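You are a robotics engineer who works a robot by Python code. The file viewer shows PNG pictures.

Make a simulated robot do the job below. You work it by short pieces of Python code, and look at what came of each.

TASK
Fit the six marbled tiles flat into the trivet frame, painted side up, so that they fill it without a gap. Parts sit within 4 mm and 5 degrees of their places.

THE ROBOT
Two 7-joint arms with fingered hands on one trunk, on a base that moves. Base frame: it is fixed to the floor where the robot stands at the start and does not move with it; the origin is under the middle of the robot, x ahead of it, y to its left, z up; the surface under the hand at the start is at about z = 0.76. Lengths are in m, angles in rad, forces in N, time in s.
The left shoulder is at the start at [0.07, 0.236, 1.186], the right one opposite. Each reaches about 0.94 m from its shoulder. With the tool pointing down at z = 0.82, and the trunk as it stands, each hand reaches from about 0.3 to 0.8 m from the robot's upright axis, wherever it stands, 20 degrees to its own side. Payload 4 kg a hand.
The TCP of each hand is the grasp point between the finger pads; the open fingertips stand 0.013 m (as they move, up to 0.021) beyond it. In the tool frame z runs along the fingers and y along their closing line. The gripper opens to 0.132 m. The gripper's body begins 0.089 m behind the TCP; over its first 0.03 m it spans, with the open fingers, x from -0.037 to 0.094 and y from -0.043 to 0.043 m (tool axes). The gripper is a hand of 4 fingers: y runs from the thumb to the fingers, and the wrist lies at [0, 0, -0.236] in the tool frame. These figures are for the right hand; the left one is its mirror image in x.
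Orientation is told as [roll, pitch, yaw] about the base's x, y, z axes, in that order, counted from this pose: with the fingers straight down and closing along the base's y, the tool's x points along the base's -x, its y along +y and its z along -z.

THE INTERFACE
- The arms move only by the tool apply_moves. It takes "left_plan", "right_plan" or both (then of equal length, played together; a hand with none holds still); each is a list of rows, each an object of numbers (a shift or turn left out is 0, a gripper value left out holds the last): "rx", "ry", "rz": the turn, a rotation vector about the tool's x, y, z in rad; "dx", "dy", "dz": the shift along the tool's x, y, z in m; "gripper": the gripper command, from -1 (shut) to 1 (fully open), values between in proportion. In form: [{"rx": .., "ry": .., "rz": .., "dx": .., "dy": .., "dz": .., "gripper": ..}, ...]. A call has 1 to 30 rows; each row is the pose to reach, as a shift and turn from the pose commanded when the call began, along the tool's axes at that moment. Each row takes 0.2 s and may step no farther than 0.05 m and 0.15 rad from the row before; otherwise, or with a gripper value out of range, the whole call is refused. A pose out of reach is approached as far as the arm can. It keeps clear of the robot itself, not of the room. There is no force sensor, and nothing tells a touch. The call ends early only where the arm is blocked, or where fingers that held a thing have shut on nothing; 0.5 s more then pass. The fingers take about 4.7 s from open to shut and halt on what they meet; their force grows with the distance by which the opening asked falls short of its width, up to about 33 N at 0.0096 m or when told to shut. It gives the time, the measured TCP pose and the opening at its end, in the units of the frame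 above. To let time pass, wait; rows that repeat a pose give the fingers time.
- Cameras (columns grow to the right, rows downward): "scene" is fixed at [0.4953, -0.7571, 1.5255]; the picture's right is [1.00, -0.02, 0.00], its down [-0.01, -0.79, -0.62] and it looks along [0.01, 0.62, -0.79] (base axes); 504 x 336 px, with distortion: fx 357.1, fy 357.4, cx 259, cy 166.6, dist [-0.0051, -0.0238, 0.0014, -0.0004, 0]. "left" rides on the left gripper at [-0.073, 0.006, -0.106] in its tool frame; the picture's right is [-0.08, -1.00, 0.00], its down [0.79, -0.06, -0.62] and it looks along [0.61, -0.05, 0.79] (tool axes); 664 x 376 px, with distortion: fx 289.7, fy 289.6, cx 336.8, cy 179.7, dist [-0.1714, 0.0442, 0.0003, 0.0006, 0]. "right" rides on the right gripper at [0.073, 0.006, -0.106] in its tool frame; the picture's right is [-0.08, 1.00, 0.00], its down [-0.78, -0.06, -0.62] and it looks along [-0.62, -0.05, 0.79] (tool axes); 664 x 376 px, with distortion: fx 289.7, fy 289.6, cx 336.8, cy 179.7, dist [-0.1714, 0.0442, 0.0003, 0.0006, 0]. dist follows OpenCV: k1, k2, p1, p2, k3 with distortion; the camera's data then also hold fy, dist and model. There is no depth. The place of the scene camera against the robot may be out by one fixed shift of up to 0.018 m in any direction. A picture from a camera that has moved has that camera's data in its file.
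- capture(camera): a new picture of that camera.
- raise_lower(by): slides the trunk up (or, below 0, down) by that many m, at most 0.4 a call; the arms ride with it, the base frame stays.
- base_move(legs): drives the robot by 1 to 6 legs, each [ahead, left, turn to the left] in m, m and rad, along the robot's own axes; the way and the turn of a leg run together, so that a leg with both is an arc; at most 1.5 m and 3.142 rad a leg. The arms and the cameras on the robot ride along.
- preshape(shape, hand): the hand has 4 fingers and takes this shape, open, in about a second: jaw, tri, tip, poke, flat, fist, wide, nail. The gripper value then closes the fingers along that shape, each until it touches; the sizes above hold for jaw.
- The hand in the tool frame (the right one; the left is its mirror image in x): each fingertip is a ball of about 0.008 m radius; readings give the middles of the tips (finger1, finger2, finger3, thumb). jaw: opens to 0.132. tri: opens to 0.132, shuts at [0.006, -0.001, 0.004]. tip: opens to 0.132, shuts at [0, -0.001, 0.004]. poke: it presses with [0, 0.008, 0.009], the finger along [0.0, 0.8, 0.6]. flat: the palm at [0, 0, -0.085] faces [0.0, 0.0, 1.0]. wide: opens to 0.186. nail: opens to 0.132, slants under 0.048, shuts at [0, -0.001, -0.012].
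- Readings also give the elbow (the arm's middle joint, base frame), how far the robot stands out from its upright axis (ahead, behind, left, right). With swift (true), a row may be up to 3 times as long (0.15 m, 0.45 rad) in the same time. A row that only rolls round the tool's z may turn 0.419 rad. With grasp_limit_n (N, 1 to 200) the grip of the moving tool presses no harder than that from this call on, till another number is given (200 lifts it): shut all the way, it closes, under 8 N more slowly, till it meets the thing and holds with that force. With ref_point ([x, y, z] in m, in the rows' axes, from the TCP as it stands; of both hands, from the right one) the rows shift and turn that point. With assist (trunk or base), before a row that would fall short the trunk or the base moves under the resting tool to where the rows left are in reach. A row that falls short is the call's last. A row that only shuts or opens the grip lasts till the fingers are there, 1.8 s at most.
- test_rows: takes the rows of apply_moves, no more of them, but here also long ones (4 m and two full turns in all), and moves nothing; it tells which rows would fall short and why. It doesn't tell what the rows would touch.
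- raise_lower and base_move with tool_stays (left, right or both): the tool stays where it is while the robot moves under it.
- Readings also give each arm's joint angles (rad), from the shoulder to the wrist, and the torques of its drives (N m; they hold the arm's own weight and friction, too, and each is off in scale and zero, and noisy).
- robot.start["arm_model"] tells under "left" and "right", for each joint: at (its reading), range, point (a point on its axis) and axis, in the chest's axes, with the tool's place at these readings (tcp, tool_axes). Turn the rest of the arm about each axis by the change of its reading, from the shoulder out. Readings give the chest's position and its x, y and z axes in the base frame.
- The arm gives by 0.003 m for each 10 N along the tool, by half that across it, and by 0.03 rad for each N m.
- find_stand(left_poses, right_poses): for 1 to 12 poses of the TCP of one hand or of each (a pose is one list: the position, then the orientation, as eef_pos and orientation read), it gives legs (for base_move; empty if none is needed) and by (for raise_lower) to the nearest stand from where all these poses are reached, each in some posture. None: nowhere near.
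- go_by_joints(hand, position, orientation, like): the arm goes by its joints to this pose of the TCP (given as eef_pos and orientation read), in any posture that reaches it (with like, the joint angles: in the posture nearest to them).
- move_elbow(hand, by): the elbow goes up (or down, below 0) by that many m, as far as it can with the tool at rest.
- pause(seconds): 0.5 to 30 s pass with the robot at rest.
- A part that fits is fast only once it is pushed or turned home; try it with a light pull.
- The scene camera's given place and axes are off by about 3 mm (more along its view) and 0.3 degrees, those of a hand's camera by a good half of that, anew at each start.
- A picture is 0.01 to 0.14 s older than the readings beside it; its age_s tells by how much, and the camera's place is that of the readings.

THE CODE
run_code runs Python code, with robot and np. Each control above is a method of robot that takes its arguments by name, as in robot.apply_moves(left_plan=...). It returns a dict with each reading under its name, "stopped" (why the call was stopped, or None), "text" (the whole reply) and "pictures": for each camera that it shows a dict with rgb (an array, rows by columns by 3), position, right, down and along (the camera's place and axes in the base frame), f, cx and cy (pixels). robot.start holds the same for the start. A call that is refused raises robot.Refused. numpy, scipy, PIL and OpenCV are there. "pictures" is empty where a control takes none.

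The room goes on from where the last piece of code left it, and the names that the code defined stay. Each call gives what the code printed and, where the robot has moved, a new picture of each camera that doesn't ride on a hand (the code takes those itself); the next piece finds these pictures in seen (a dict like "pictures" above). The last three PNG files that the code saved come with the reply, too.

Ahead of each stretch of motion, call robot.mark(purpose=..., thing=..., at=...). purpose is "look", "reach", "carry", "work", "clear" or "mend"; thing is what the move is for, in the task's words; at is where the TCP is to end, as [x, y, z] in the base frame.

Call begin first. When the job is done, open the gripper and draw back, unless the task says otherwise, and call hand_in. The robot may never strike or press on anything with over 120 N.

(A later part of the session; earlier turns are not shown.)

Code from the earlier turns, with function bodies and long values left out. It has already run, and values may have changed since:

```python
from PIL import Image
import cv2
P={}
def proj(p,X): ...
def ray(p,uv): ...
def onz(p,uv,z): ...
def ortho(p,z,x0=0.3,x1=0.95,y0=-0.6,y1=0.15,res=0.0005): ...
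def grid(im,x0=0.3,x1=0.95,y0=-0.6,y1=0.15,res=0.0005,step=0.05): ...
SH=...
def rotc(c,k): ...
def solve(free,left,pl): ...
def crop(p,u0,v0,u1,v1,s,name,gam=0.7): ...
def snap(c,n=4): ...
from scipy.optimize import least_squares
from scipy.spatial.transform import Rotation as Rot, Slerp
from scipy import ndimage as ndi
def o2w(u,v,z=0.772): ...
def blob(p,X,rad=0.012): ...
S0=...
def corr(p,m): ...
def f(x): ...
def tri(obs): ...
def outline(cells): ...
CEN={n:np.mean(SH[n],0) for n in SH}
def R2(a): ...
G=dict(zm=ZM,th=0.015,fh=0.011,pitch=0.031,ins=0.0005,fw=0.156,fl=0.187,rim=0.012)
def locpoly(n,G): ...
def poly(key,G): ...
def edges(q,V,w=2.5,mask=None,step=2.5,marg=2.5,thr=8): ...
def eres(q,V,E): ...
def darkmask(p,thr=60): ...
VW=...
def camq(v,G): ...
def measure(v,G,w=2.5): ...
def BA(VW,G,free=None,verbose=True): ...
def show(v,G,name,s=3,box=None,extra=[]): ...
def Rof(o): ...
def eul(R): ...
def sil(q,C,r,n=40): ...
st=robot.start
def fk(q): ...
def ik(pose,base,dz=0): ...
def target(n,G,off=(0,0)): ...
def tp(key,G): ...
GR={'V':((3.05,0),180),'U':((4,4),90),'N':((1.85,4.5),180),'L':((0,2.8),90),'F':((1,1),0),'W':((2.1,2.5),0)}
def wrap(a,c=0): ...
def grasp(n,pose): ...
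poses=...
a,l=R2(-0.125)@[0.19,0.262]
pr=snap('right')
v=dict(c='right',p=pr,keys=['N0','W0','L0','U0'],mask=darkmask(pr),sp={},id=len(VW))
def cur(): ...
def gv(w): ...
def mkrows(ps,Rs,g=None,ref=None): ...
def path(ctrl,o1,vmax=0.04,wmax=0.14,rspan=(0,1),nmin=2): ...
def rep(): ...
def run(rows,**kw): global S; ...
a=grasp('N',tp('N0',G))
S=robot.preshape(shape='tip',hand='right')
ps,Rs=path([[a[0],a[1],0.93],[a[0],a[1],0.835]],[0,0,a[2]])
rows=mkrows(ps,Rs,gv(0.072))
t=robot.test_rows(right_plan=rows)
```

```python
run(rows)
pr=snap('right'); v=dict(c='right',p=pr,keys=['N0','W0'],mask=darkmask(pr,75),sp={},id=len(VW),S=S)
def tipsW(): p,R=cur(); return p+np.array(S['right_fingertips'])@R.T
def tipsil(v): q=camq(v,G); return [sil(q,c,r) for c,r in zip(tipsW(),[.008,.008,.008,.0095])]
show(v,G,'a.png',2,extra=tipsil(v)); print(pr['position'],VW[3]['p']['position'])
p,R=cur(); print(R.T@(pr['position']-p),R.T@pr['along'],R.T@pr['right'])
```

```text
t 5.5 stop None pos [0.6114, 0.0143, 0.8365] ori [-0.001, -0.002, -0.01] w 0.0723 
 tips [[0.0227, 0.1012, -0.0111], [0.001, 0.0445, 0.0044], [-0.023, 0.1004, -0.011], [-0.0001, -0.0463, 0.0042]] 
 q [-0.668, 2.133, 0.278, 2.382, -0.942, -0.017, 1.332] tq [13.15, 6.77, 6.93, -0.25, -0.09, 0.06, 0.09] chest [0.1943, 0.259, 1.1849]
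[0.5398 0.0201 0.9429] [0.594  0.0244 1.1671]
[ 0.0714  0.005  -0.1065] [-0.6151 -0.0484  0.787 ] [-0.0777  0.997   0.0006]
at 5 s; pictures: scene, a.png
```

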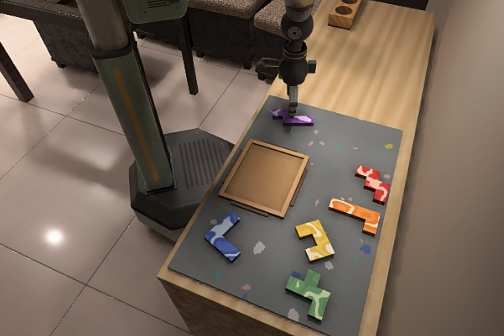

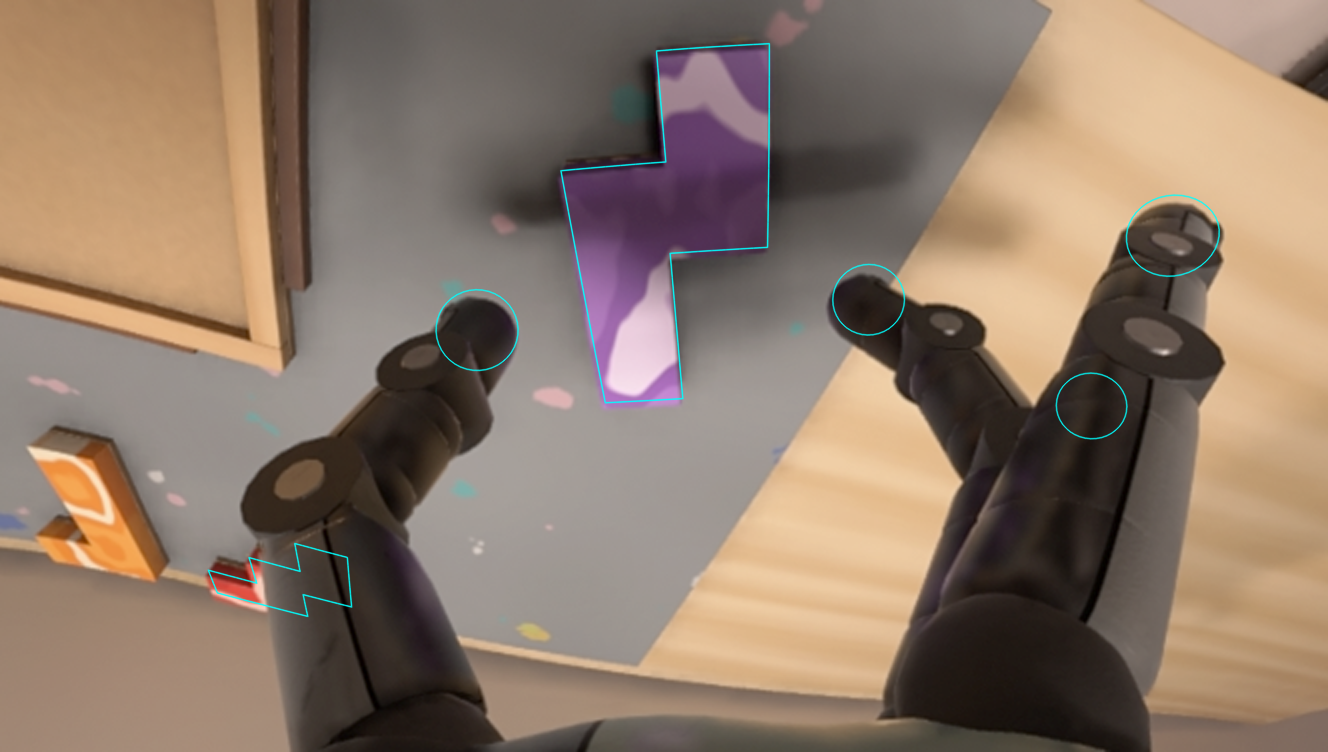

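```python
al=np.array([-0.6150,-0.0480,0.7870]); al/=np.linalg.norm(al); ri=np.array([-0.0778,0.997,0]); ri-=al*(ri@al); ri/=np.linalg.norm(ri); dn=np.cross(al,ri)
MOUNT=dict(P['right']); MOUNT.update(position=np.array([0.073,0.0057,-0.106]),right=ri,down=dn,along=al)
def axes(q): return np.array([q['right'],q['down'],q['along']]).T
def mountq(G,rgb=None):
    q=corr(MOUNT,np.array([G['m_right%d'%i] for i in range(6)]))
    if rgb is not None: q['rgb']=rgb
    return q
def toolpose(v,G):
    q=camq(v,G); m=mountq(G); R=axes(q)@axes(m).T
    return q['position']-R@m['position'],R
TR=[.008,.008,.008,.0095]
def handmask(S,grow=0.003):
    q=mountq(G); m=np.zeros((376,664),np.uint8)
    for t,r in zip(np.array(S['right_fingertips']),TR):
        sg=np.sign(t[1]); y=abs(t[1])
        ch=[(t,r+grow),(np.array([t[0],sg*(0.018+0.85*y),t[2]-0.014]),r+0.003+grow),(np.array([t[0],sg*(0.04+0.4*y),-0.042]),0.017+grow),(np.array([t[0],sg*(0.036+0.16*y),-0.072]),0.016+grow),(np.array([t[0],sg*0.03,-0.09]),0.016+grow)]
        for (A,ra),(B,rb) in zip(ch,ch[1:]):
            X=np.r_[sil(q,A,ra),sil(q,B,rb)]; d=X-q['position']; X=X[d@q['along']/np.linalg.norm(d,axis=1)>0.35]
            if len(X)>2: cv2.fillConvexPoly(m,cv2.convexHull(proj(q,X).astype(np.int32)),1)
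    m[345:]=1
    return m>0
def tipobs(v,which=(1,3)):
    q=mountq(G,v['p']['rgb']); img=np.log(q['rgb'].astype(float).mean(2)+60); out={}
    for i in which:
        C=np.array(v['S']['right_fingertips'][i]); sg=np.sign(C[1]); off=np.zeros(2); ok=True
        for w in(5,3,2):
            X=sil(q,C,TR[i],90); X=X[((X-C)@np.array([0,-sg*0.6,0.8]))/TR[i]>0.1]
            u=proj(q,X)+off; n=proj(q,C+(X-C)*1.01)+off-u; n/=np.linalg.norm(n,axis=1)[:,None]
            ss=np.arange(-w,w+.01,.25); pts=u[:,None]+ss[None,:,None]*n[:,None]
            g=ndi.gaussian_filter1d(ndi.map_coordinates(img,[pts[...,1],pts[...,0]],order=1),2,axis=1,order=1,mode='nearest')
            d=ss[g.argmax(1)]; k=g.max(1)>0.012
            if k.sum()<20: ok=False; break
            s=least_squares(lambda x:n[k]@x-d[k],[0,0],loss='cauchy',f_scale=0.4); off=off+s.x
        if ok: out[i]=proj(q,C)+off
    return out
for k,uv in {'o':(747,377),'p':(706,466),'q':(770,466),'r':(855,490),'t':(875,1071)}.items():
    rad=0.007 if k=='t' else 0.014; u=blob(P['scene'],o2w(*uv),rad); VW[0]['sp'][k]=u; S0[k]=(None,rad); G['s%s_x'%k],G['s%s_y'%k]=onz(camq(VW[0],G),u,G['zm'])[0,:2]
ON=[n+'0' for n in SH]
def solid(q,V,h,m=None,grow=5):
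    mm=np.zeros(q['rgb'].shape[:2],np.uint8)
    pts=np.concatenate([np.linspace(V[i],V[(i+1)%len(V)],6) for i in range(len(V))])
    for f_ in np.linspace(0,1,8):
        X=pts+f_*np.array(h); d=X-q['position']; X=X[d@q['along']/np.linalg.norm(d,axis=1)>0.35]
        if len(X)>2: cv2.fillPoly(mm,[np.round(proj(q,X)).astype(np.int32)],1)
    mm=cv2.dilate(mm,np.ones((2*grow+1,2*grow+1)))>0
    return mm if m is None else mm|m
def spots(v):
    q=camq(v,G); m=v['mask'].copy(); out={}
    for k in ON+['fo']: m=solid(q,poly(k,G),[0,0,-0.014],m,2)
    for k,(_,rad) in S0.items():
        X=np.array([G['s%s_x'%k],G['s%s_y'%k],G['zm']]); d=X-q['position']
        if d@q['along']/np.linalg.norm(d)<0.55: continue
        t=np.linspace(0,6.28,24); u=proj(q,X+0.85*rad*np.c_[np.cos(t),np.sin(t),0*t])
        if u.min()<1 or u[:,0].max()>662 or u[:,1].max()>374 or m[u[:,1].astype(int),u[:,0].astype(int)].any(): continue
        ring=q['rgb'][u[:,1].astype(int),u[:,0].astype(int)].mean(1)
        if np.percentile(ring,90)-np.percentile(ring,10)>14: continue
        b=blob(q,X,rad)
        if np.linalg.norm(b-proj(q,X))<5: out[k]=b
    return out
def rob(e,s): return np.sign(e)*np.sqrt(np.log1p((e/s)**2))*s
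def vres(v,g):
    q=camq(v,g); r=[]
    for k,E in v['E'].items():
        if len(E): r.append(rob(eres(q,poly(k,g),E),0.5)/(0.7 if v['c']=='right' else 1.0))
    for k,uv in v['sp'].items(): r.append(rob(proj(q,[g['s%s_x'%k],g['s%s_y'%k],g['zm']])-uv,0.5)/0.3)
    if 'S' in v:
        p,R=toolpose(v,g); r.append((p-v['S']['right_eef_pos'])/0.001); r.append(Rot.from_matrix(R@Rof(v['S']['right_orientation']).T).as_rotvec()/0.002)
        for i,uv in v.get('tips',{}).items(): r.append(rob(proj(mountq(g),v['S']['right_fingertips'][i])-uv,2)/1.1)
    return np.concatenate(r) if r else np.zeros(0)
def BA(VW,G,free=None):
    for v in VW:
        if v['c']!='scene':
            for i in range(6): G.setdefault('v%d_%d'%(v['id'],i),0.)
    names=[k for k in G if (free is None or free(k))]
    sig=np.array([(0.01 if int(k[-1])<3 else .005) if k.startswith('m_scene') else (0.002 if int(k[-1])<3 else .003) if k.startswith('m_') else (0.001 if int(k[-1])<3 else .002) if k[0]=='v' else 0.05 for k in names])
    mu=np.array([0 if k[0] in 'mv' else G[k] for k in names]); x=np.array([G[k] for k in names])
    def dep(v,k):
        if k[0]=='v': return k.startswith('v%d_'%v['id'])
        if k[0]=='m': return k.startswith('m_'+v['c'])
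        if k[0]=='s': return k[1] in v['sp']
        if k[0] in SH: return k[:2] in v['E']
        return True
    def f(x):
        g=dict(G); g.update(zip(names,x)); return np.concatenate([vres(v,g) for v in VW]+[(x-mu)/sig])
    def J(x):
        g=dict(G); g.update(zip(names,x)); B=[]
        for v in VW:
            r0=vres(v,g); Jv=np.zeros((len(r0),len(x)))
            for j,k in enumerate(names):
                if dep(v,k): g[k]+=1e-7; Jv[:,j]=(vres(v,g)-r0)/1e-7; g[k]=x[j]
            B.append(Jv)
        return np.concatenate(B+[np.diag(1/sig)])
    s=least_squares(f,x,J,x_scale=0.001,max_nfev=12); G.update(zip(names,s.x))
    return dict(zip(names,np.sqrt(np.diag(np.linalg.inv(s.jac.T@s.jac)))))
def locate(v,extra=(),ws=(5,3,1.8)):
    for w in ws:
        measure(v,G,w); v['sp']=spots(v); BA([v],G,lambda k:k.startswith('v%d_'%v['id']) or k[:2] in extra)
VW[2]['S']=st; VW[2]['tips']=tipobs(VW[2],(0,1,2,3)); VW[3].pop('S'); VW[3]['mask']=handmask(st)
v.update(keys=['N0','W0','L0','fi','fo'],mask=handmask(S)); v['tips']=tipobs(v); VW.append(v)
for u in VW[2:]: locate(u)
def gBA(pr=True):
    sd=BA(VW,G)
    if pr: print(' | '.join('%s %.4f±%.4f'%(k,G[k],sd[k]) for k in G if k in('zm','th','fh','ff','pitch','ins','fw','fl','rim','f_x','f_y','f_a') or k.startswith('m_right')))
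gBA()
for u in VW[2:]: print([round(G['v%d_%d'%(u['id'],i)],4) for i in range(6)],list(u['sp']),{i:uv-proj(mountq(G),u['S']['right_fingertips'][i]) for i,uv in u.get('tips',{}).items()})
p,R=toolpose(v,G); print(p,eul(R),tp('N0',G))
show(v,G,'a.png',2,extra=tipsil(v)); im=v['p']['rgb'].copy(); im[v['mask'],2]=150; Image.fromarray(im).save('b.png')
```

```text
zm 0.7682±0.0009 | th 0.0147±0.0002 | fh 0.0116±0.0002 | pitch 0.0300±0.0001 | ins 0.0005±0.0000 | fw 0.1518±0.0004 | fl 0.1816±0.0004 | rim 0.0116±0.0001 | f_x 0.5343±0.0006 | f_y -0.2009±0.0006 | f_a -0.4093±0.0017 | m_right0 0.0005±0.0003 | m_right1 -0.0016±0.0003 | m_right2 0.0002±0.0005 | m_right3 0.0049±0.0013 | m_right4 0.0032±0.0013 | m_right5 0.0022±0.0014
[np.float64(0.0002), np.float64(0.0004), np.float64(-0.0007), np.float64(-0.0004), np.float64(-0.0003), np.float64(0.0004)] ['c', 'd', 'e', 'f', 'g', 'i', 'j', 'k', 'l', 'm', 't'] {0: array([0.4075, 0.9309]), 1: array([-0.8756, -0.6575]), 2: array([ 1.9742, -1.1991]), 3: array([-0.545,  0.038])}
[np.float64(0.0), np.float64(-0.0002), np.float64(0.0004), np.float64(0.0007), np.float64(0.0012), np.float64(0.0002)] ['j', 'k', 'm', 'n', 'o', 'p', 'q', 'r', 't'] {}
[np.float64(0.0002), np.float64(-0.001), np.float64(-0.0001), np.float64(0.0013), np.float64(0.0005), np.float64(0.0004)] ['c', 'n', 'o', 't'] {1: array([-0.6821,  0.8577]), 3: array([ 0.5286, -0.17  ])}
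[0.612  0.0139 0.8365] [-0.0009 -0.0008 -0.0099] [ 0.6189  0.0099 -0.0183]
at 5 s; pictures: a.png, b.png
```

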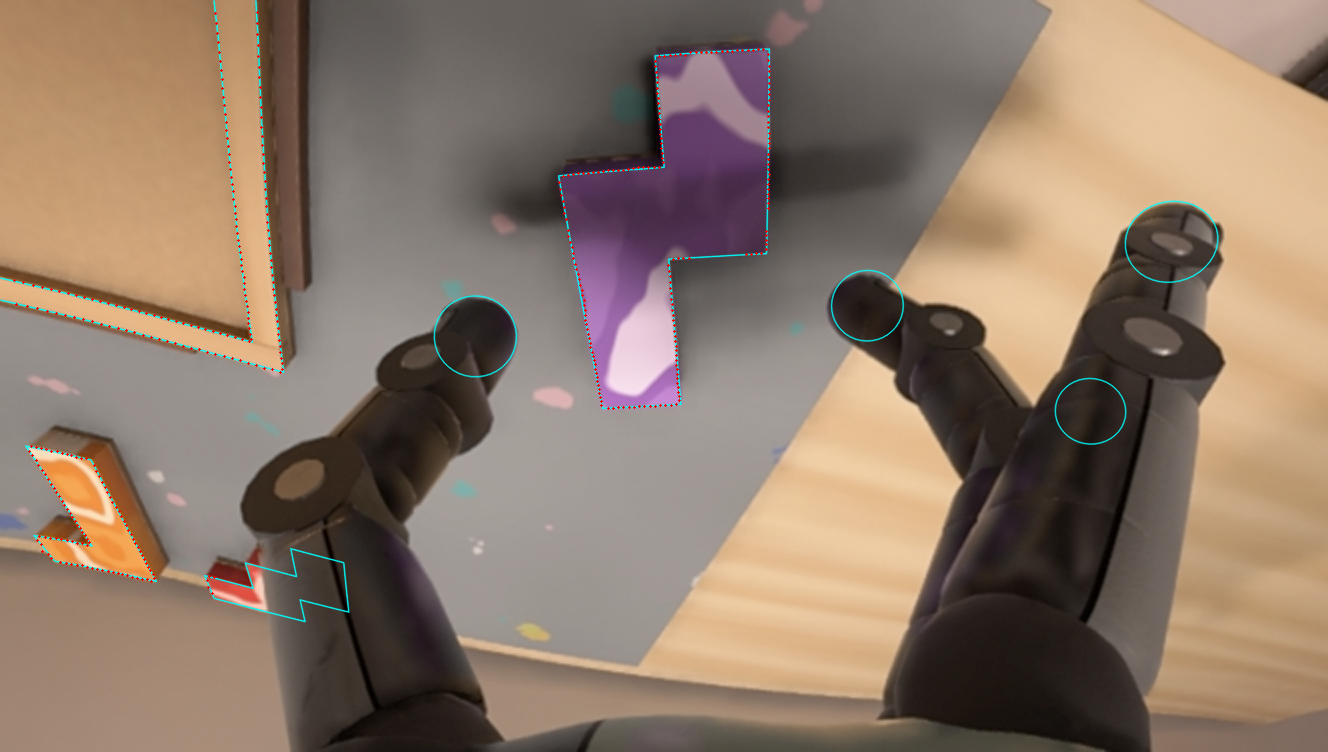

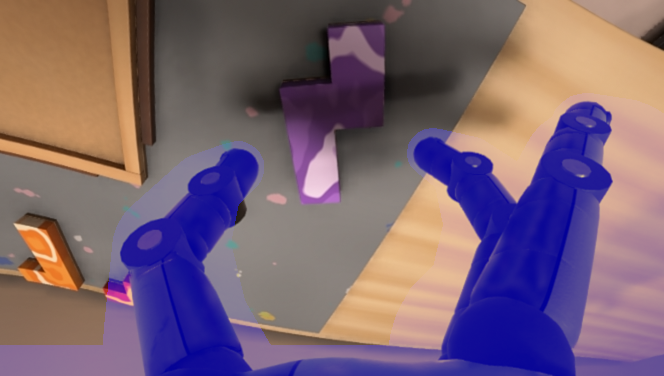

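```python
EST=toolpose(v,G); ESTt=S['t']
def cur():
    return EST if ESTt==S['t'] else (np.array(S['right_eef_pos']),Rof(S['right_orientation']))
def path(ctrl,o1,vmax=0.04,wmax=0.14,rspan=(0,1),nmin=2):
    from math import comb
    p0,Rc=cur(); o0=eul(Rc); o0[2]=wrap(o0[2],1); o1=np.array(o1,float); o1[2]=wrap(o1[2],1)
    C=np.array([p0]+[np.array(c,float) for c in ctrl]); m=len(C)-1
    t=np.linspace(0,1,401); B=sum(comb(m,i)*(t**i*(1-t)**(m-i))[:,None]*C[i] for i in range(m+1))
    u=np.clip((t-rspan[0])/(rspan[1]-rspan[0]),0,1); O=o0+u[:,None]*(o1-o0)
    sp=np.clip(np.minimum(t,1-t)/0.12,0,1)*0.65+0.35
    c=np.r_[0,np.cumsum(np.maximum(np.linalg.norm(np.diff(B,axis=0),axis=1)/vmax/sp[1:],np.linalg.norm(np.diff(O,axis=0),axis=1)/wmax)+1e-9)]
    n=max(nmin,int(np.ceil(c[-1]))); cs=np.linspace(0,c[-1],n+1)[1:]
    ps=np.stack([np.interp(cs,c,B[:,i]) for i in range(3)],1); os_=np.stack([np.interp(cs,c,O[:,i]) for i in range(3)],1)
    return ps,[Rof(o) for o in os_]
VID=10
def look(keys=None,extra=(),name='a.png',keep=True,tips=True,ws=(5,3,1.8)):
    global EST,ESTt,VID
    VID+=1; v=dict(c='right',p=snap('right'),keys=list(keys or ON+['fi','fo']),mask=handmask(S),sp={},id=VID,S=S)
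    if tips: v['tips']=tipobs(v)
    locate(v,extra,ws); EST=toolpose(v,G); ESTt=S['t']; print('tool',EST[0],eul(EST[1]),{k:len(E) for k,E in v['E'].items()},list(v['sp']))
    if keep: VW.append(v)
    show(v,G,name,2,extra=tipsil(v)); return v
a=grasp('N',tp('N0',G)); zg=G['zm']+G['th']+0.0006; print(a,zg)
robot.mark(purpose='reach',thing='purple tile',at=[a[0],a[1],zg])
run(mkrows(*path([[a[0],a[1],zg]],[0,0,a[2]],vmax=0.018)))
v=look(tips=False)
```

```text
[ 0.6114  0.013  -0.0183] 0.7834215151974997
t 6.6 stop None pos [0.6117, 0.0131, 0.7836] ori [-0.002, -0.002, -0.018] w 0.0723 
 tips [[0.0227, 0.1012, -0.0111], [0.001, 0.0445, 0.0044], [-0.023, 0.1004, -0.011], [-0.0001, -0.0463, 0.0042]] 
 q [-0.876, 2.159, 0.293, 2.314, -0.831, -0.138, 1.304] tq [14.58, 4.99, 6.36, 1.12, -0.07, -0.15, 0.03] chest [0.1931, 0.2584, 1.186]
tool [0.6105 0.0136 0.7832] [-0.0009  0.0003 -0.019 ] {'N0': 252, 'W0': 18, 'L0': 43, 'U0': 0, 'F0': 0, 'V0': 0, 'fi': 48, 'fo': 66} ['n', 'o']
at 7 s; pictures: scene, a.png
```

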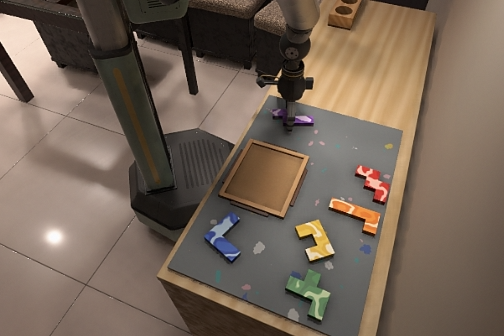

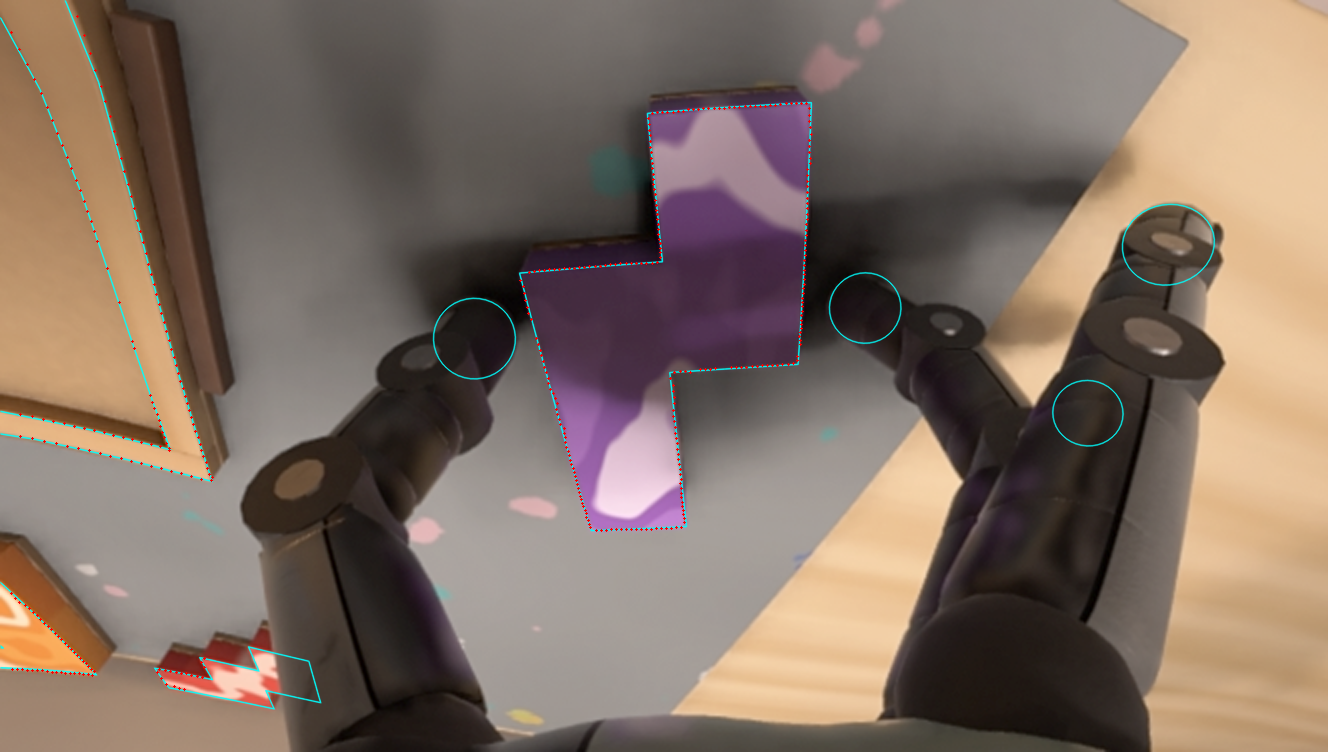

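```python
def hpoly(n,h):
    V=locpoly(n,G); return np.c_[V,np.zeros(len(V))]@h[1].T+h[0]
def h_from(key):
    p,R=cur(); t=tp(key,G); z=poly(key,G)[0,2]
    return R.T@(np.r_[t[:2],z]-p),R.T@Rot.from_euler('z',t[2]).as_matrix()
def inhand(n,h0,rgb,ws=(7,4,2,1.5),name='b.png'):
    q=mountq(G,rgb); m=handmask(S); h=h0
    mk=lambda x:(h0[0]+x[:3],Rot.from_rotvec(x[3:]).as_matrix()@h0[1]); x=np.zeros(6)
    for w in ws:
        E=edges(q,hpoly(n,h),w,m,thr=4)
        s=least_squares(lambda x:np.r_[rob(eres(q,hpoly(n,mk(x)),E),max(0.4,w/4))/0.5,x/[.01,.01,.01,.1,.1,.1]],x,x_scale=0.001); x=s.x; h=mk(x)
    e=eres(q,hpoly(n,h),E); print('in hand',h[0],'tilt(n)',h[1][:2,2],'change',x,'n',len(E),'med',np.median(abs(e)).round(2))
    s_=3; im=cv2.resize((255*(rgb/255.)**0.6).astype(np.uint8),None,fx=s_,fy=s_,interpolation=cv2.INTER_CUBIC); V=hpoly(n,h)
    pts=np.concatenate([np.linspace(V[i],V[(i+1)%len(V)],8) for i in range(len(V))])
    cv2.polylines(im,[((proj(q,pts)+.5)*s_*16-8).astype(np.int32)],True,(0,255,255),1,cv2.LINE_AA,4)
    for c,r in zip(S['right_fingertips'],TR): cv2.polylines(im,[((proj(q,sil(q,np.array(c),r))+.5)*s_*16-8).astype(np.int32)],True,(0,255,0),1,cv2.LINE_AA,4)
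    for e in E: cv2.circle(im,tuple(int(a) for a in((e[2:4]+.5)*s_)),1,(255,0,0),-1)
    if name: Image.fromarray(im[:320*s_,140*s_:530*s_]).save(name)
    return h
H0=h_from('N0'); print(H0[0])
run([dict(gripper=-1)],grasp_limit_n=12)
H=inhand('N',H0,snap('right')['rgb'])
```

```text
[-0.0084 -0.0035  0.0004]
t 8.3 stop None pos [0.6115, 0.013, 0.7838] ori [-0.002, -0.002, -0.02] w 0.0538 
 tips [[0.0224, 0.0885, -0.0012], [0.0006, 0.0338, 0.0049], [-0.0228, 0.0882, -0.0017], [-0.0003, -0.0369, 0.0042]] 
 q [-0.874, 2.157, 0.293, 2.314, -0.831, -0.138, 1.304] tq [13.74, 5.59, 6.48, 0.85, -0.08, -0.04, 0.06] chest [0.1929, 0.2584, 1.186]
in hand [-0.0087 -0.0033  0.0006] tilt(n) [0.0004 0.0072] change [-0.0003  0.0003  0.0002  0.0081 -0.0001  0.0008] n 222 med 0.23
at 8 s; pictures: scene, b.png
```

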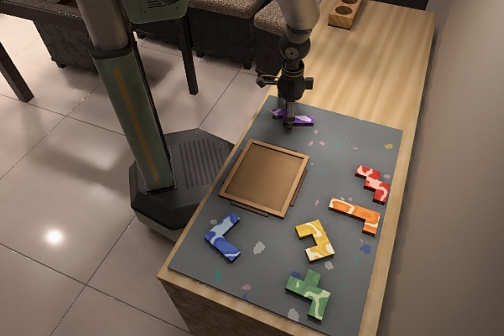

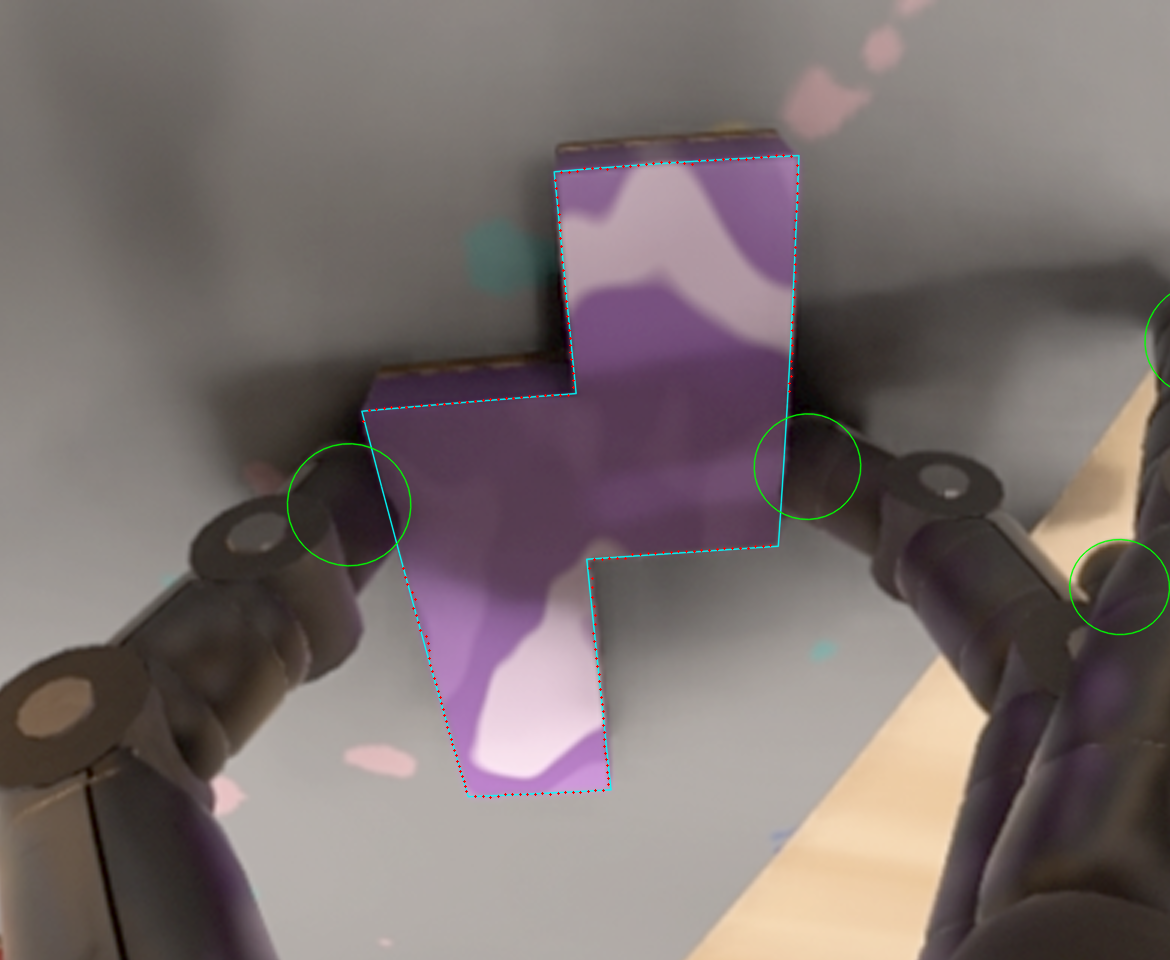

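```python
b=grasp('N',target('N',G)); p,R=cur()
robot.mark(purpose='carry',thing='purple tile',at=[b[0],b[1],0.794])
ESTt=S['t']; p,R=cur()
run(mkrows(*path([p+[0,0,0.03]],eul(R),vmax=0.012)))
ON.remove('N0')
H=inhand('N',H,snap('right')['rgb'])
```

```text
t 9.6 stop None pos [0.6102, 0.0145, 0.8138] ori [0.0, -0.002, -0.02] w 0.0542 
 tips [[0.0232, 0.0771, 0.004], [0.0006, 0.0338, 0.0049], [-0.023, 0.0774, 0.0045], [0.0003, -0.0364, 0.0034]] 
 q [-0.75, 2.138, 0.278, 2.36, -0.897, -0.075, 1.325] tq [12.89, 6.47, 6.91, 0.2, -0.05, -0.07, 0.11] chest [0.1929, 0.2583, 1.186]
in hand [-0.0086 -0.0034  0.0007] tilt(n) [-0.0049  0.003 ] change [ 0.0001 -0.0001  0.0001 -0.0042  0.0053  0.0004] n 217 med 0.18
at 10 s; pictures: scene, b.png
```

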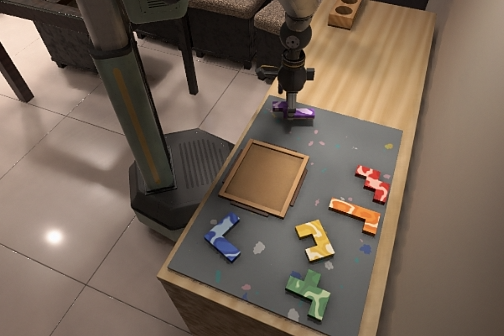

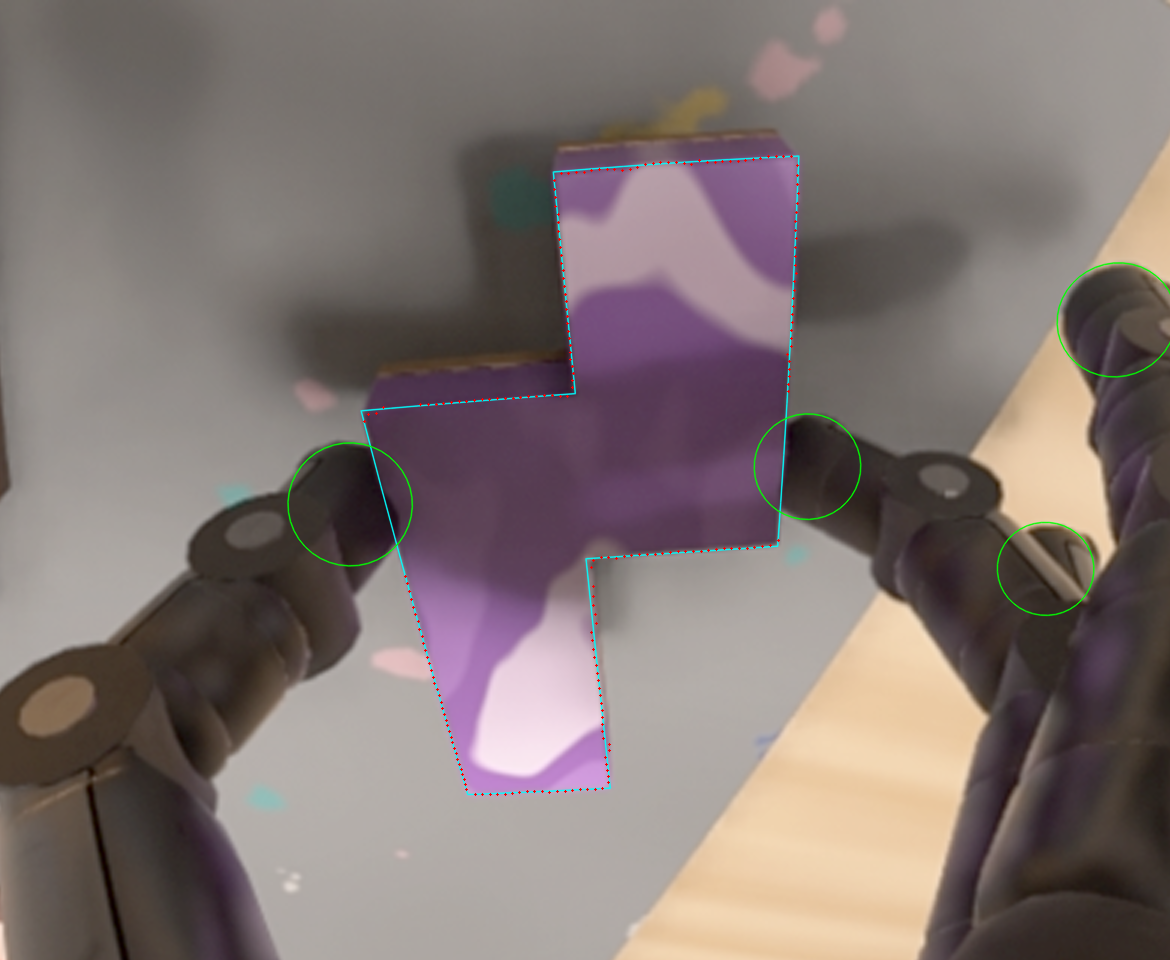

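```python
def toolfor(H,t,ztop,level=1.0):
    Rt=Rot.from_euler('z',t[2]).as_matrix(); R=Rt@H[1].T; o=eul(R); o[:2]*=level; R=Rof(o)
    return np.r_[t[:2],ztop]-R@H[0],o
OFF={'N':(-0.0007,0.0004),'U':(0.0007,0.0004),'V':(0.0007,-0.0007),'F':(-0.0007,-0.0007),'L':(-0.0007,0),'W':(0,0)}
zr=G['zm']+G['fh']; G['ff']=0.004
pt,o=toolfor(H,target('N',G,OFF['N']),zr+G['th']+0.005,0); p,R=cur(); print(pt,o)
ps,Rs=path([p+[0,0,0.02],pt+[0,0,0.04],pt],o,rspan=(0.0,0.85))
rows=mkrows(ps,Rs,gv(0.043)); t=robot.test_rows(right_plan=rows); print(len(rows),t['text'])
if 'every row' in t['text']:
    run(rows)
    H=inhand('N',H,snap('right')['rgb'])
```

```text
[ 0.5544 -0.1442  0.8001] [ 0.     -0.      2.7328]
21 every row is in reach
right fingertips at the last pose, as now bent (base frame): [[0.545, -0.225, 0.796], [0.541, -0.176, 0.795], [0.503, -0.206, 0.796], [0.569, -0.111, 0.796]]
t 12.0 stop stopped in row 11 (right hand): the held thing left the tool; the commanded pose is now the measured one pos [0.5884, -0.0511, 0.8286] ori [0.006, 0.003, 1.412] w 0.0413 
 tips [[0.0234, 0.1005, -0.0108], [0.0, 0.028, 0.0053], [-0.0231, 0.1017, -0.0114], [-0.0002, -0.0299, 0.003]] 
 q [-0.307, 1.997, -0.148, 2.391, -0.956, -0.042, -0.325] tq [9.78, 10.03, 6.57, 0.4, -0.15, -0.03, 0.12] chest [0.1935, 0.2589, 1.1855]
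t: 12.0
left_eef_pos: [0.7656, 0.4641, 1.017]
left_orientation: [0.001, 0.002, 0.246]
left_grip_width: 0.1317
left_shape: jaw
left_fingertips: [[-0.0225, 0.0745, 0.0045], [-0.0005, 0.074, 0.0051], [0.0231, 0.0746, 0.0048], [-0.0002, -0.0759, 0.0037]]
left_joint angles: [2.077, 0.117, -2.021, 1.218, -1.396, 0.6, -2.101]
left_joint torques: [21.28, 0.93, 9.15, -5.9, 0.14, 0.06, 0.21]
left_elbow: [0.4986, 0.5931, 1.3433]
right_eef_pos: [0.5884, -0.0511, 0.8286]
right_orientation: [0.006, 0.003, 1.412]
right_grip_width: 0.0413
right_shape: tip
right_fingertips: [[0.0234, 0.1005, -0.0108], [0.0, 0.028, 0.0053], [-0.0231, 0.1017, -0.0114], [-0.0002, -0.0299, 0.003]]
right_joint angles: [-0.307, 1.997, -0.148, 2.391, -0.956, -0.042, -0.325]
right_joint torques: [9.78, 10.03, 6.57, 0.4, -0.15, -0.03, 0.12]
right_elbow: [0.4614, -0.2413, 1.3075]
right joints allow a turn about the tool's z of: [3.316, -2.618]
trunk travel left (down, up): [-0.665, 0.275]
robot x, y, heading: [0.1903, 0.2595, 0.245]
stands out: [0.709, 0.288, 0.327, 0.64]
chest position: [0.1935, 0.2589, 1.1855]
chest axes: [[0.9698, 0.2437, -0.0031], [-0.2437, 0.9699, 0.0016], [0.0034, -0.0008, 1.0]]
stopped in row 11 (right hand): the held thing left the tool; the commanded pose is now the measured one
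in hand [-0.0104 -0.0021  0.0033] tilt(n) [ 0.0334 -0.1513] change [-0.0017  0.0013  0.0026 -0.1553 -0.0361  0.0313] n 65 med 0.23
at 12 s; pictures: scene, b.png
```

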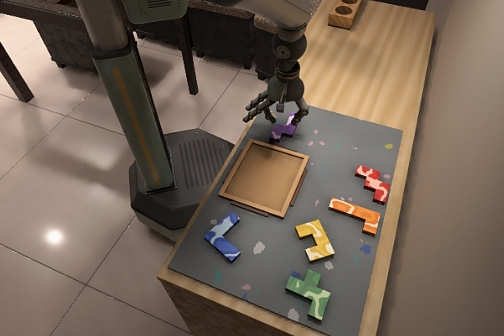

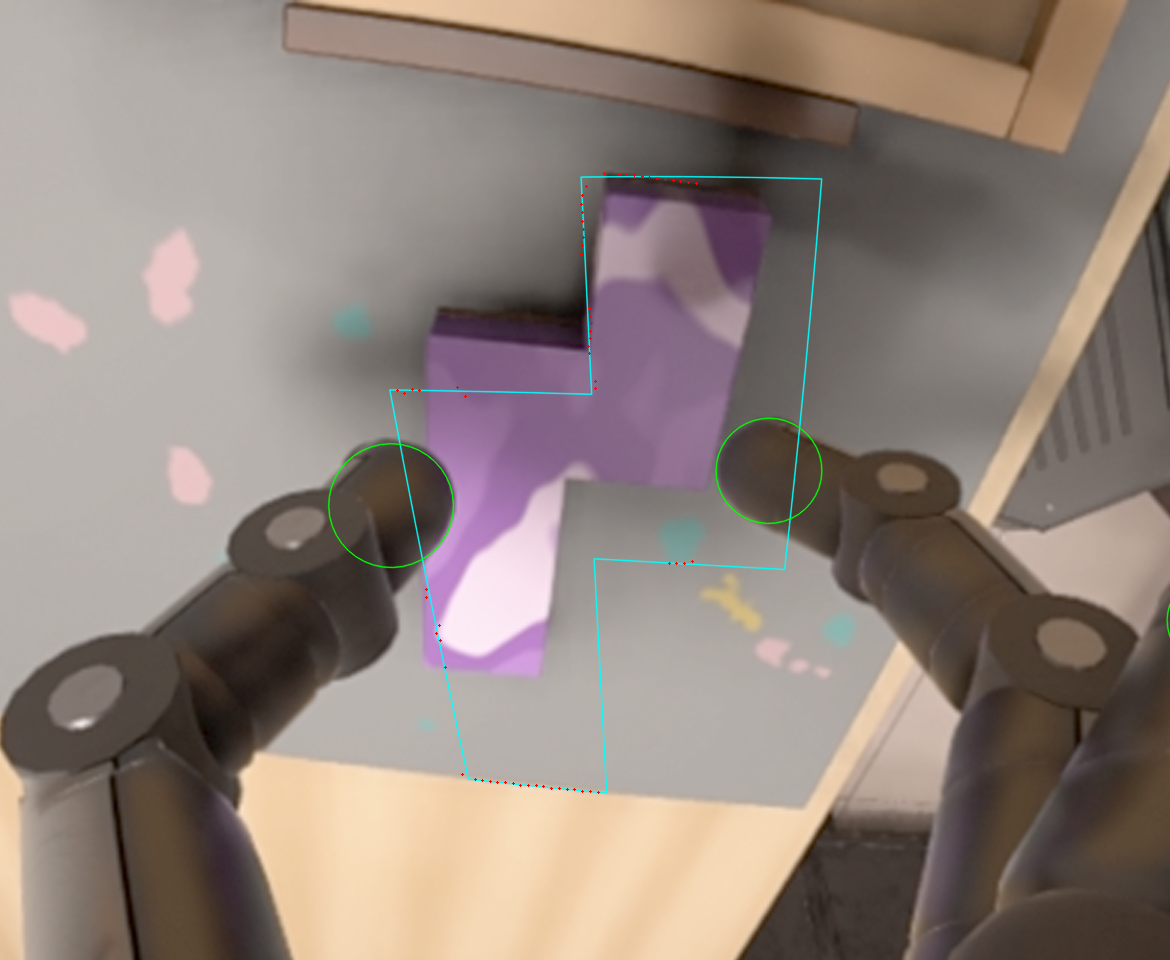

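```python
def poly(key,G):
    if key in('fi','fo'):
        e=G['rim'] if key=='fo' else 0
        V=np.array([[-1,-1],[1,-1],[1,1],[-1,1]])*np.array([G['fw']/2+e,G['fl']/2+e])
        return np.c_[V@R2(G['f_a']).T+[G['f_x'],G['f_y']],np.full(4,G['zm']+G['fh'])]
    V=locpoly(key[0],G); z=G['zm']+G['th']+(G['ff'] if key[1] in '123456789' else 0)
    return np.c_[V@R2(G[key+'_a']).T+[G[key+'_x'],G[key+'_y']],np.full(len(V),z)]
def settp(key,t): G[key+'_x'],G[key+'_y'],G[key+'_a']=map(float,t)
pr=snap('right'); q=camq(dict(c='right',p=pr),G)
A,B=onz(q,[[140+769/3,211/3],[140+424/3,665/3]],0.783)[:,:2]; a_,b_=(-.5,1.5),(3.5,-.5)
d=np.subtract(b_,a_); ang=np.arctan2(*(B-A)[::-1])-np.arctan2(*d[::-1]); c=(A+B)/2-R2(ang)@((np.add(a_,b_)/2-CEN['N'])*0.03)
settp('Na',[*c,ang]); ON.append('Na'); print(tp('Na',G),np.linalg.norm(B-A))
v=look(keys=['Na','fi','fo'],extra=['Na']); print(tp('Na',G)); gBA(); EST=toolpose(v,G); print(EST[0],tp('Na',G))
```

```text
[ 0.599  -0.0306  1.2217] 0.13336257841518137
tool [ 0.588  -0.0516  0.8288] [0.0071 0.0021 1.4122] {'Na': 152, 'fi': 19, 'fo': 40} ['p', 'q', 'r']
[ 0.5996 -0.0306  1.2112]
zm 0.7683±0.0007 | th 0.0147±0.0002 | fh 0.0116±0.0002 | pitch 0.0300±0.0001 | ins 0.0005±0.0000 | fw 0.1517±0.0003 | fl 0.1815±0.0003 | rim 0.0117±0.0001 | f_x 0.5344±0.0005 | f_y -0.2008±0.0005 | f_a -0.4095±0.0016 | m_right0 0.0004±0.0003 | m_right1 -0.0014±0.0002 | m_right2 0.0002±0.0004 | m_right3 0.0057±0.0010 | m_right4 0.0037±0.0012 | m_right5 0.0024±0.0013 | ff 0.0040±0.0500
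[ 0.5881 -0.0515  0.829 ] [ 0.5998 -0.0305  1.2113]
at 12 s; pictures: a.png
```

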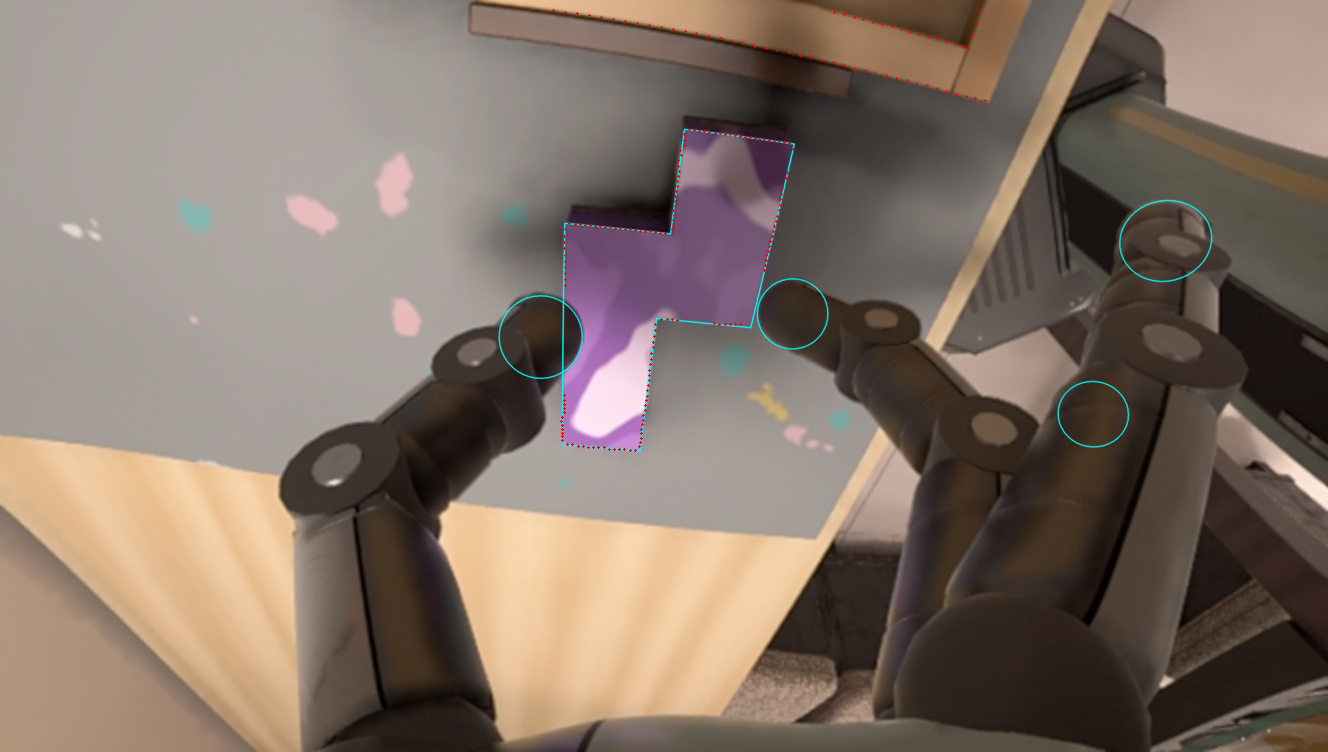

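```python
GR['N']=((1.82,4.5),180)
a=grasp('N',tp('Na',G)); zg=G['zm']+G['th']+0.0000
robot.mark(purpose='mend',thing='purple tile',at=[a[0],a[1],zg])
ps,Rs=path([[a[0],a[1],0.825],[a[0],a[1],0.82],[a[0],a[1],zg]],[0,0,a[2]],vmax=0.009,rspan=(0,0.6)); print(ps)
run(mkrows(ps,Rs,gv(0.072)))
v=look(keys=['Na','fi','fo'],tips=False)
```

```text
[[ 0.5899 -0.0472  0.8277]
 [ 0.5926 -0.0405  0.8238]
 [ 0.5941 -0.0371  0.8165]
 [ 0.5945 -0.036   0.8082]
 [ 0.5946 -0.0357  0.7999]
 [ 0.5947 -0.0356  0.7919]
 [ 0.5947 -0.0356  0.7865]
 [ 0.5947 -0.0356  0.7829]]
t 14.0 stop None pos [0.5946, -0.0343, 0.7833] ori [-0.002, 0.001, 1.214] w 0.0704 
 tips [[0.0235, 0.1022, -0.0124], [-0.0001, 0.0429, 0.0046], [-0.023, 0.1018, -0.0113], [-0.0007, -0.0451, 0.0029]] 
 q [-0.663, 1.993, 0.072, 2.327, -0.878, -0.155, -0.106] tq [11.13, 7.56, 6.08, 1.01, 0.08, 0.14, 0.04] chest [0.1936, 0.2591, 1.1856]
tool [ 0.5952 -0.0352  0.7828] [-0.0013  0.001   1.212 ] {'Na': 246, 'fi': 0, 'fo': 0} ['p', 'q', 'r']
at 14 s; pictures: scene, a.png
```

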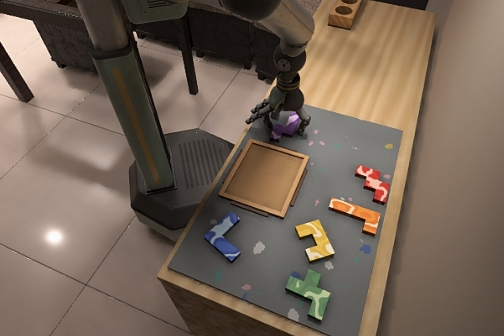

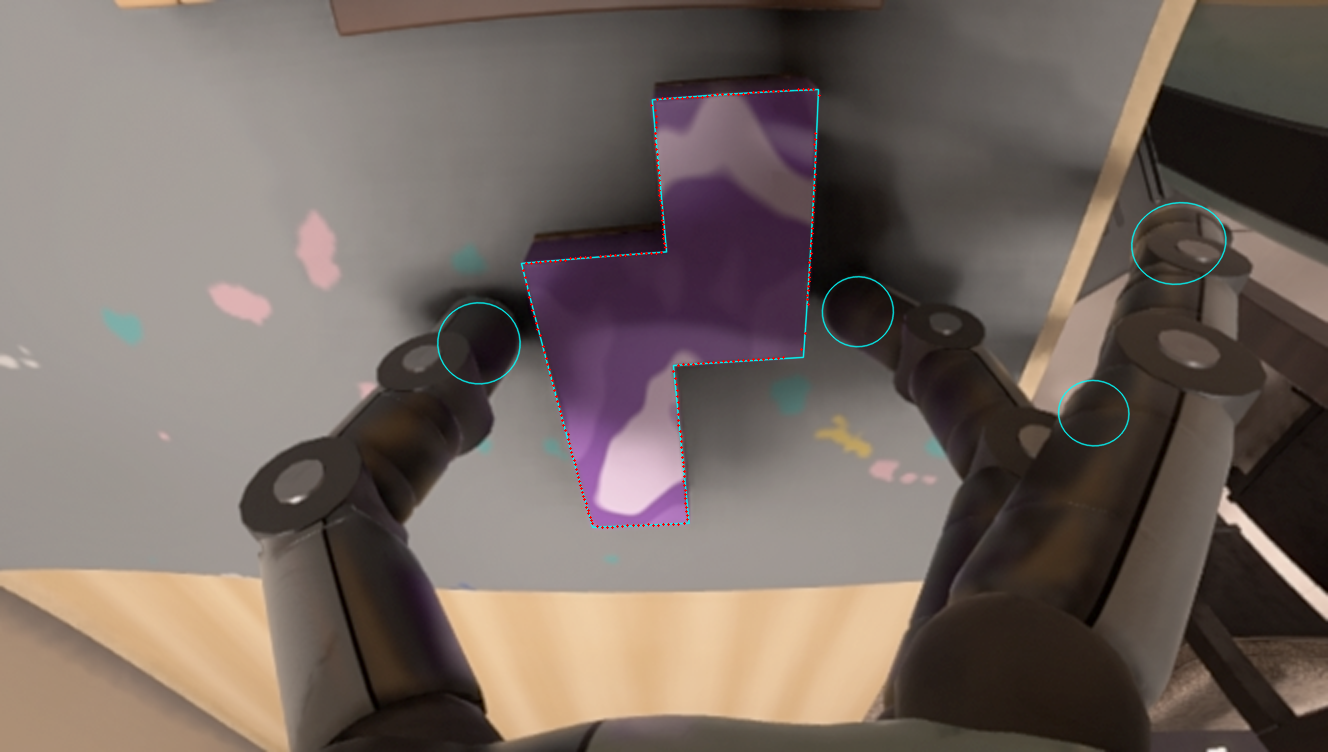

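```python
H0=h_from('Na'); print(H0[0]); E0=EST
run([dict(gripper=-1)],grasp_limit_n=7)
H=inhand('N',H0,snap('right')['rgb'])
```

```text
[-0.006  -0.0026 -0.0001]
t 15.7 stop None pos [0.5945, -0.0339, 0.7834] ori [0.0, 0.0, 1.214] w 0.0547 
 tips [[0.0226, 0.0953, -0.0057], [0.0, 0.0384, 0.0048], [-0.0229, 0.0943, -0.0063], [-0.0001, -0.0348, 0.0038]] 
 q [-0.661, 1.993, 0.07, 2.327, -0.878, -0.154, -0.106] tq [11.04, 7.74, 6.32, 0.44, -0.1, -0.19, 0.02] chest [0.1935, 0.2592, 1.1855]
in hand [-0.0057 -0.0006 -0.0001] tilt(n) [-0.0006  0.0041] change [0.0004 0.002  0.     0.0054 0.0016 0.    ] n 232 med 0.2
at 16 s; pictures: scene, b.png
```

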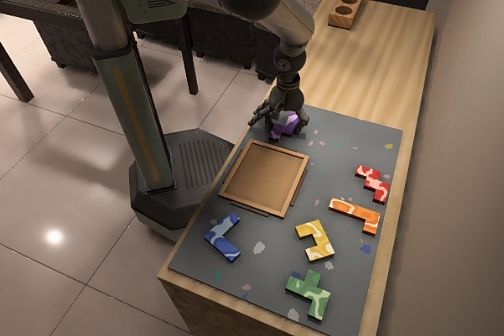

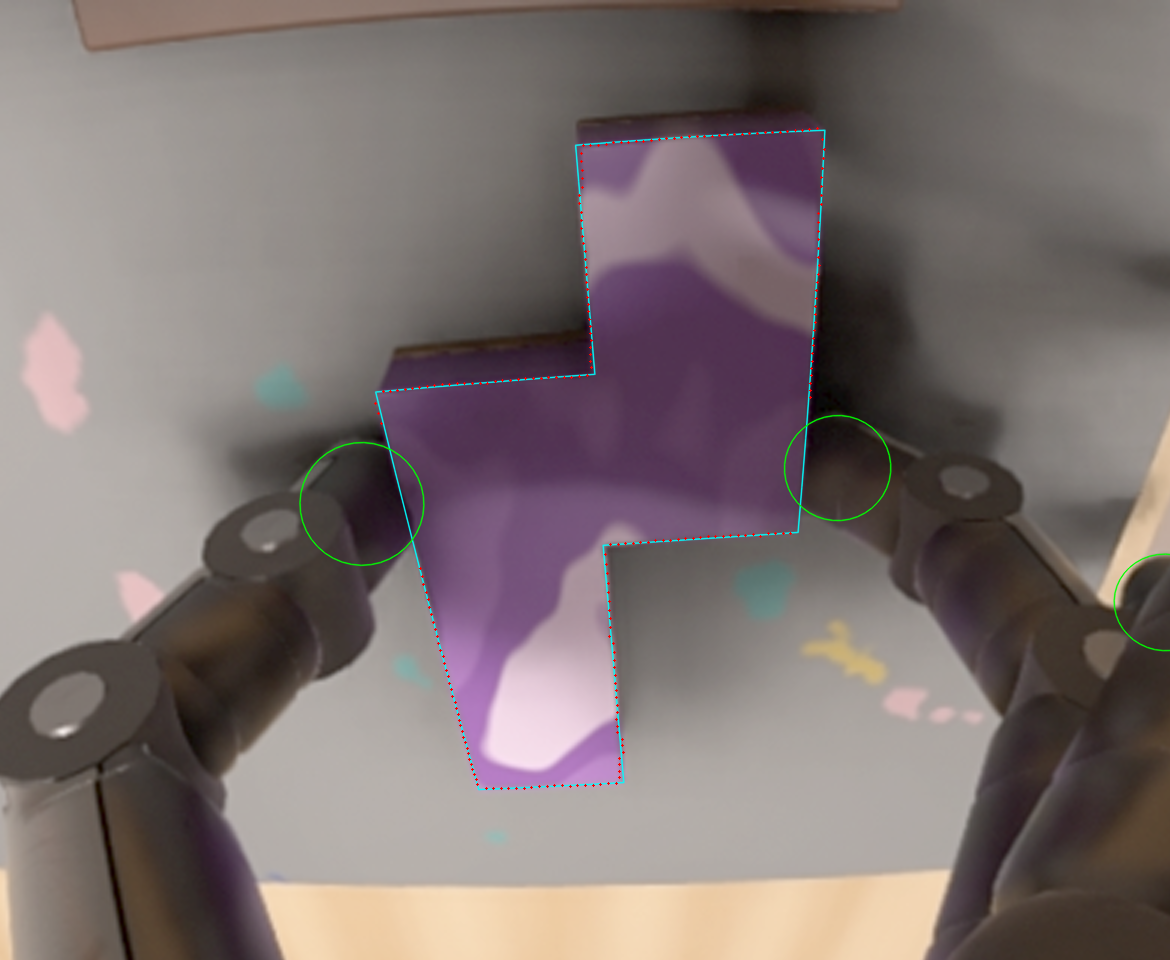

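```python
S=robot.pause(seconds=3.5); rep()
H=inhand('N',H,snap('right')['rgb'])
```

```text
t 19.2 stop None pos [0.5945, -0.0339, 0.7834] ori [0.0, 0.0, 1.214] w 0.0547 
 tips [[0.0227, 0.0799, 0.0046], [0.0, 0.0384, 0.0048], [-0.0223, 0.0784, 0.0037], [-0.0001, -0.0348, 0.0038]] 
 q [-0.661, 1.993, 0.07, 2.327, -0.878, -0.154, -0.106] tq [10.72, 7.68, 6.17, 0.54, -0.1, -0.31, 0.08] chest [0.1935, 0.2592, 1.1855]
in hand [-0.0056 -0.0006 -0.0001] tilt(n) [-0.001   0.0038] change [ 0.      0.     -0.     -0.0003  0.0004  0.0004] n 232 med 0.2
at 19 s; pictures: scene, b.png
```

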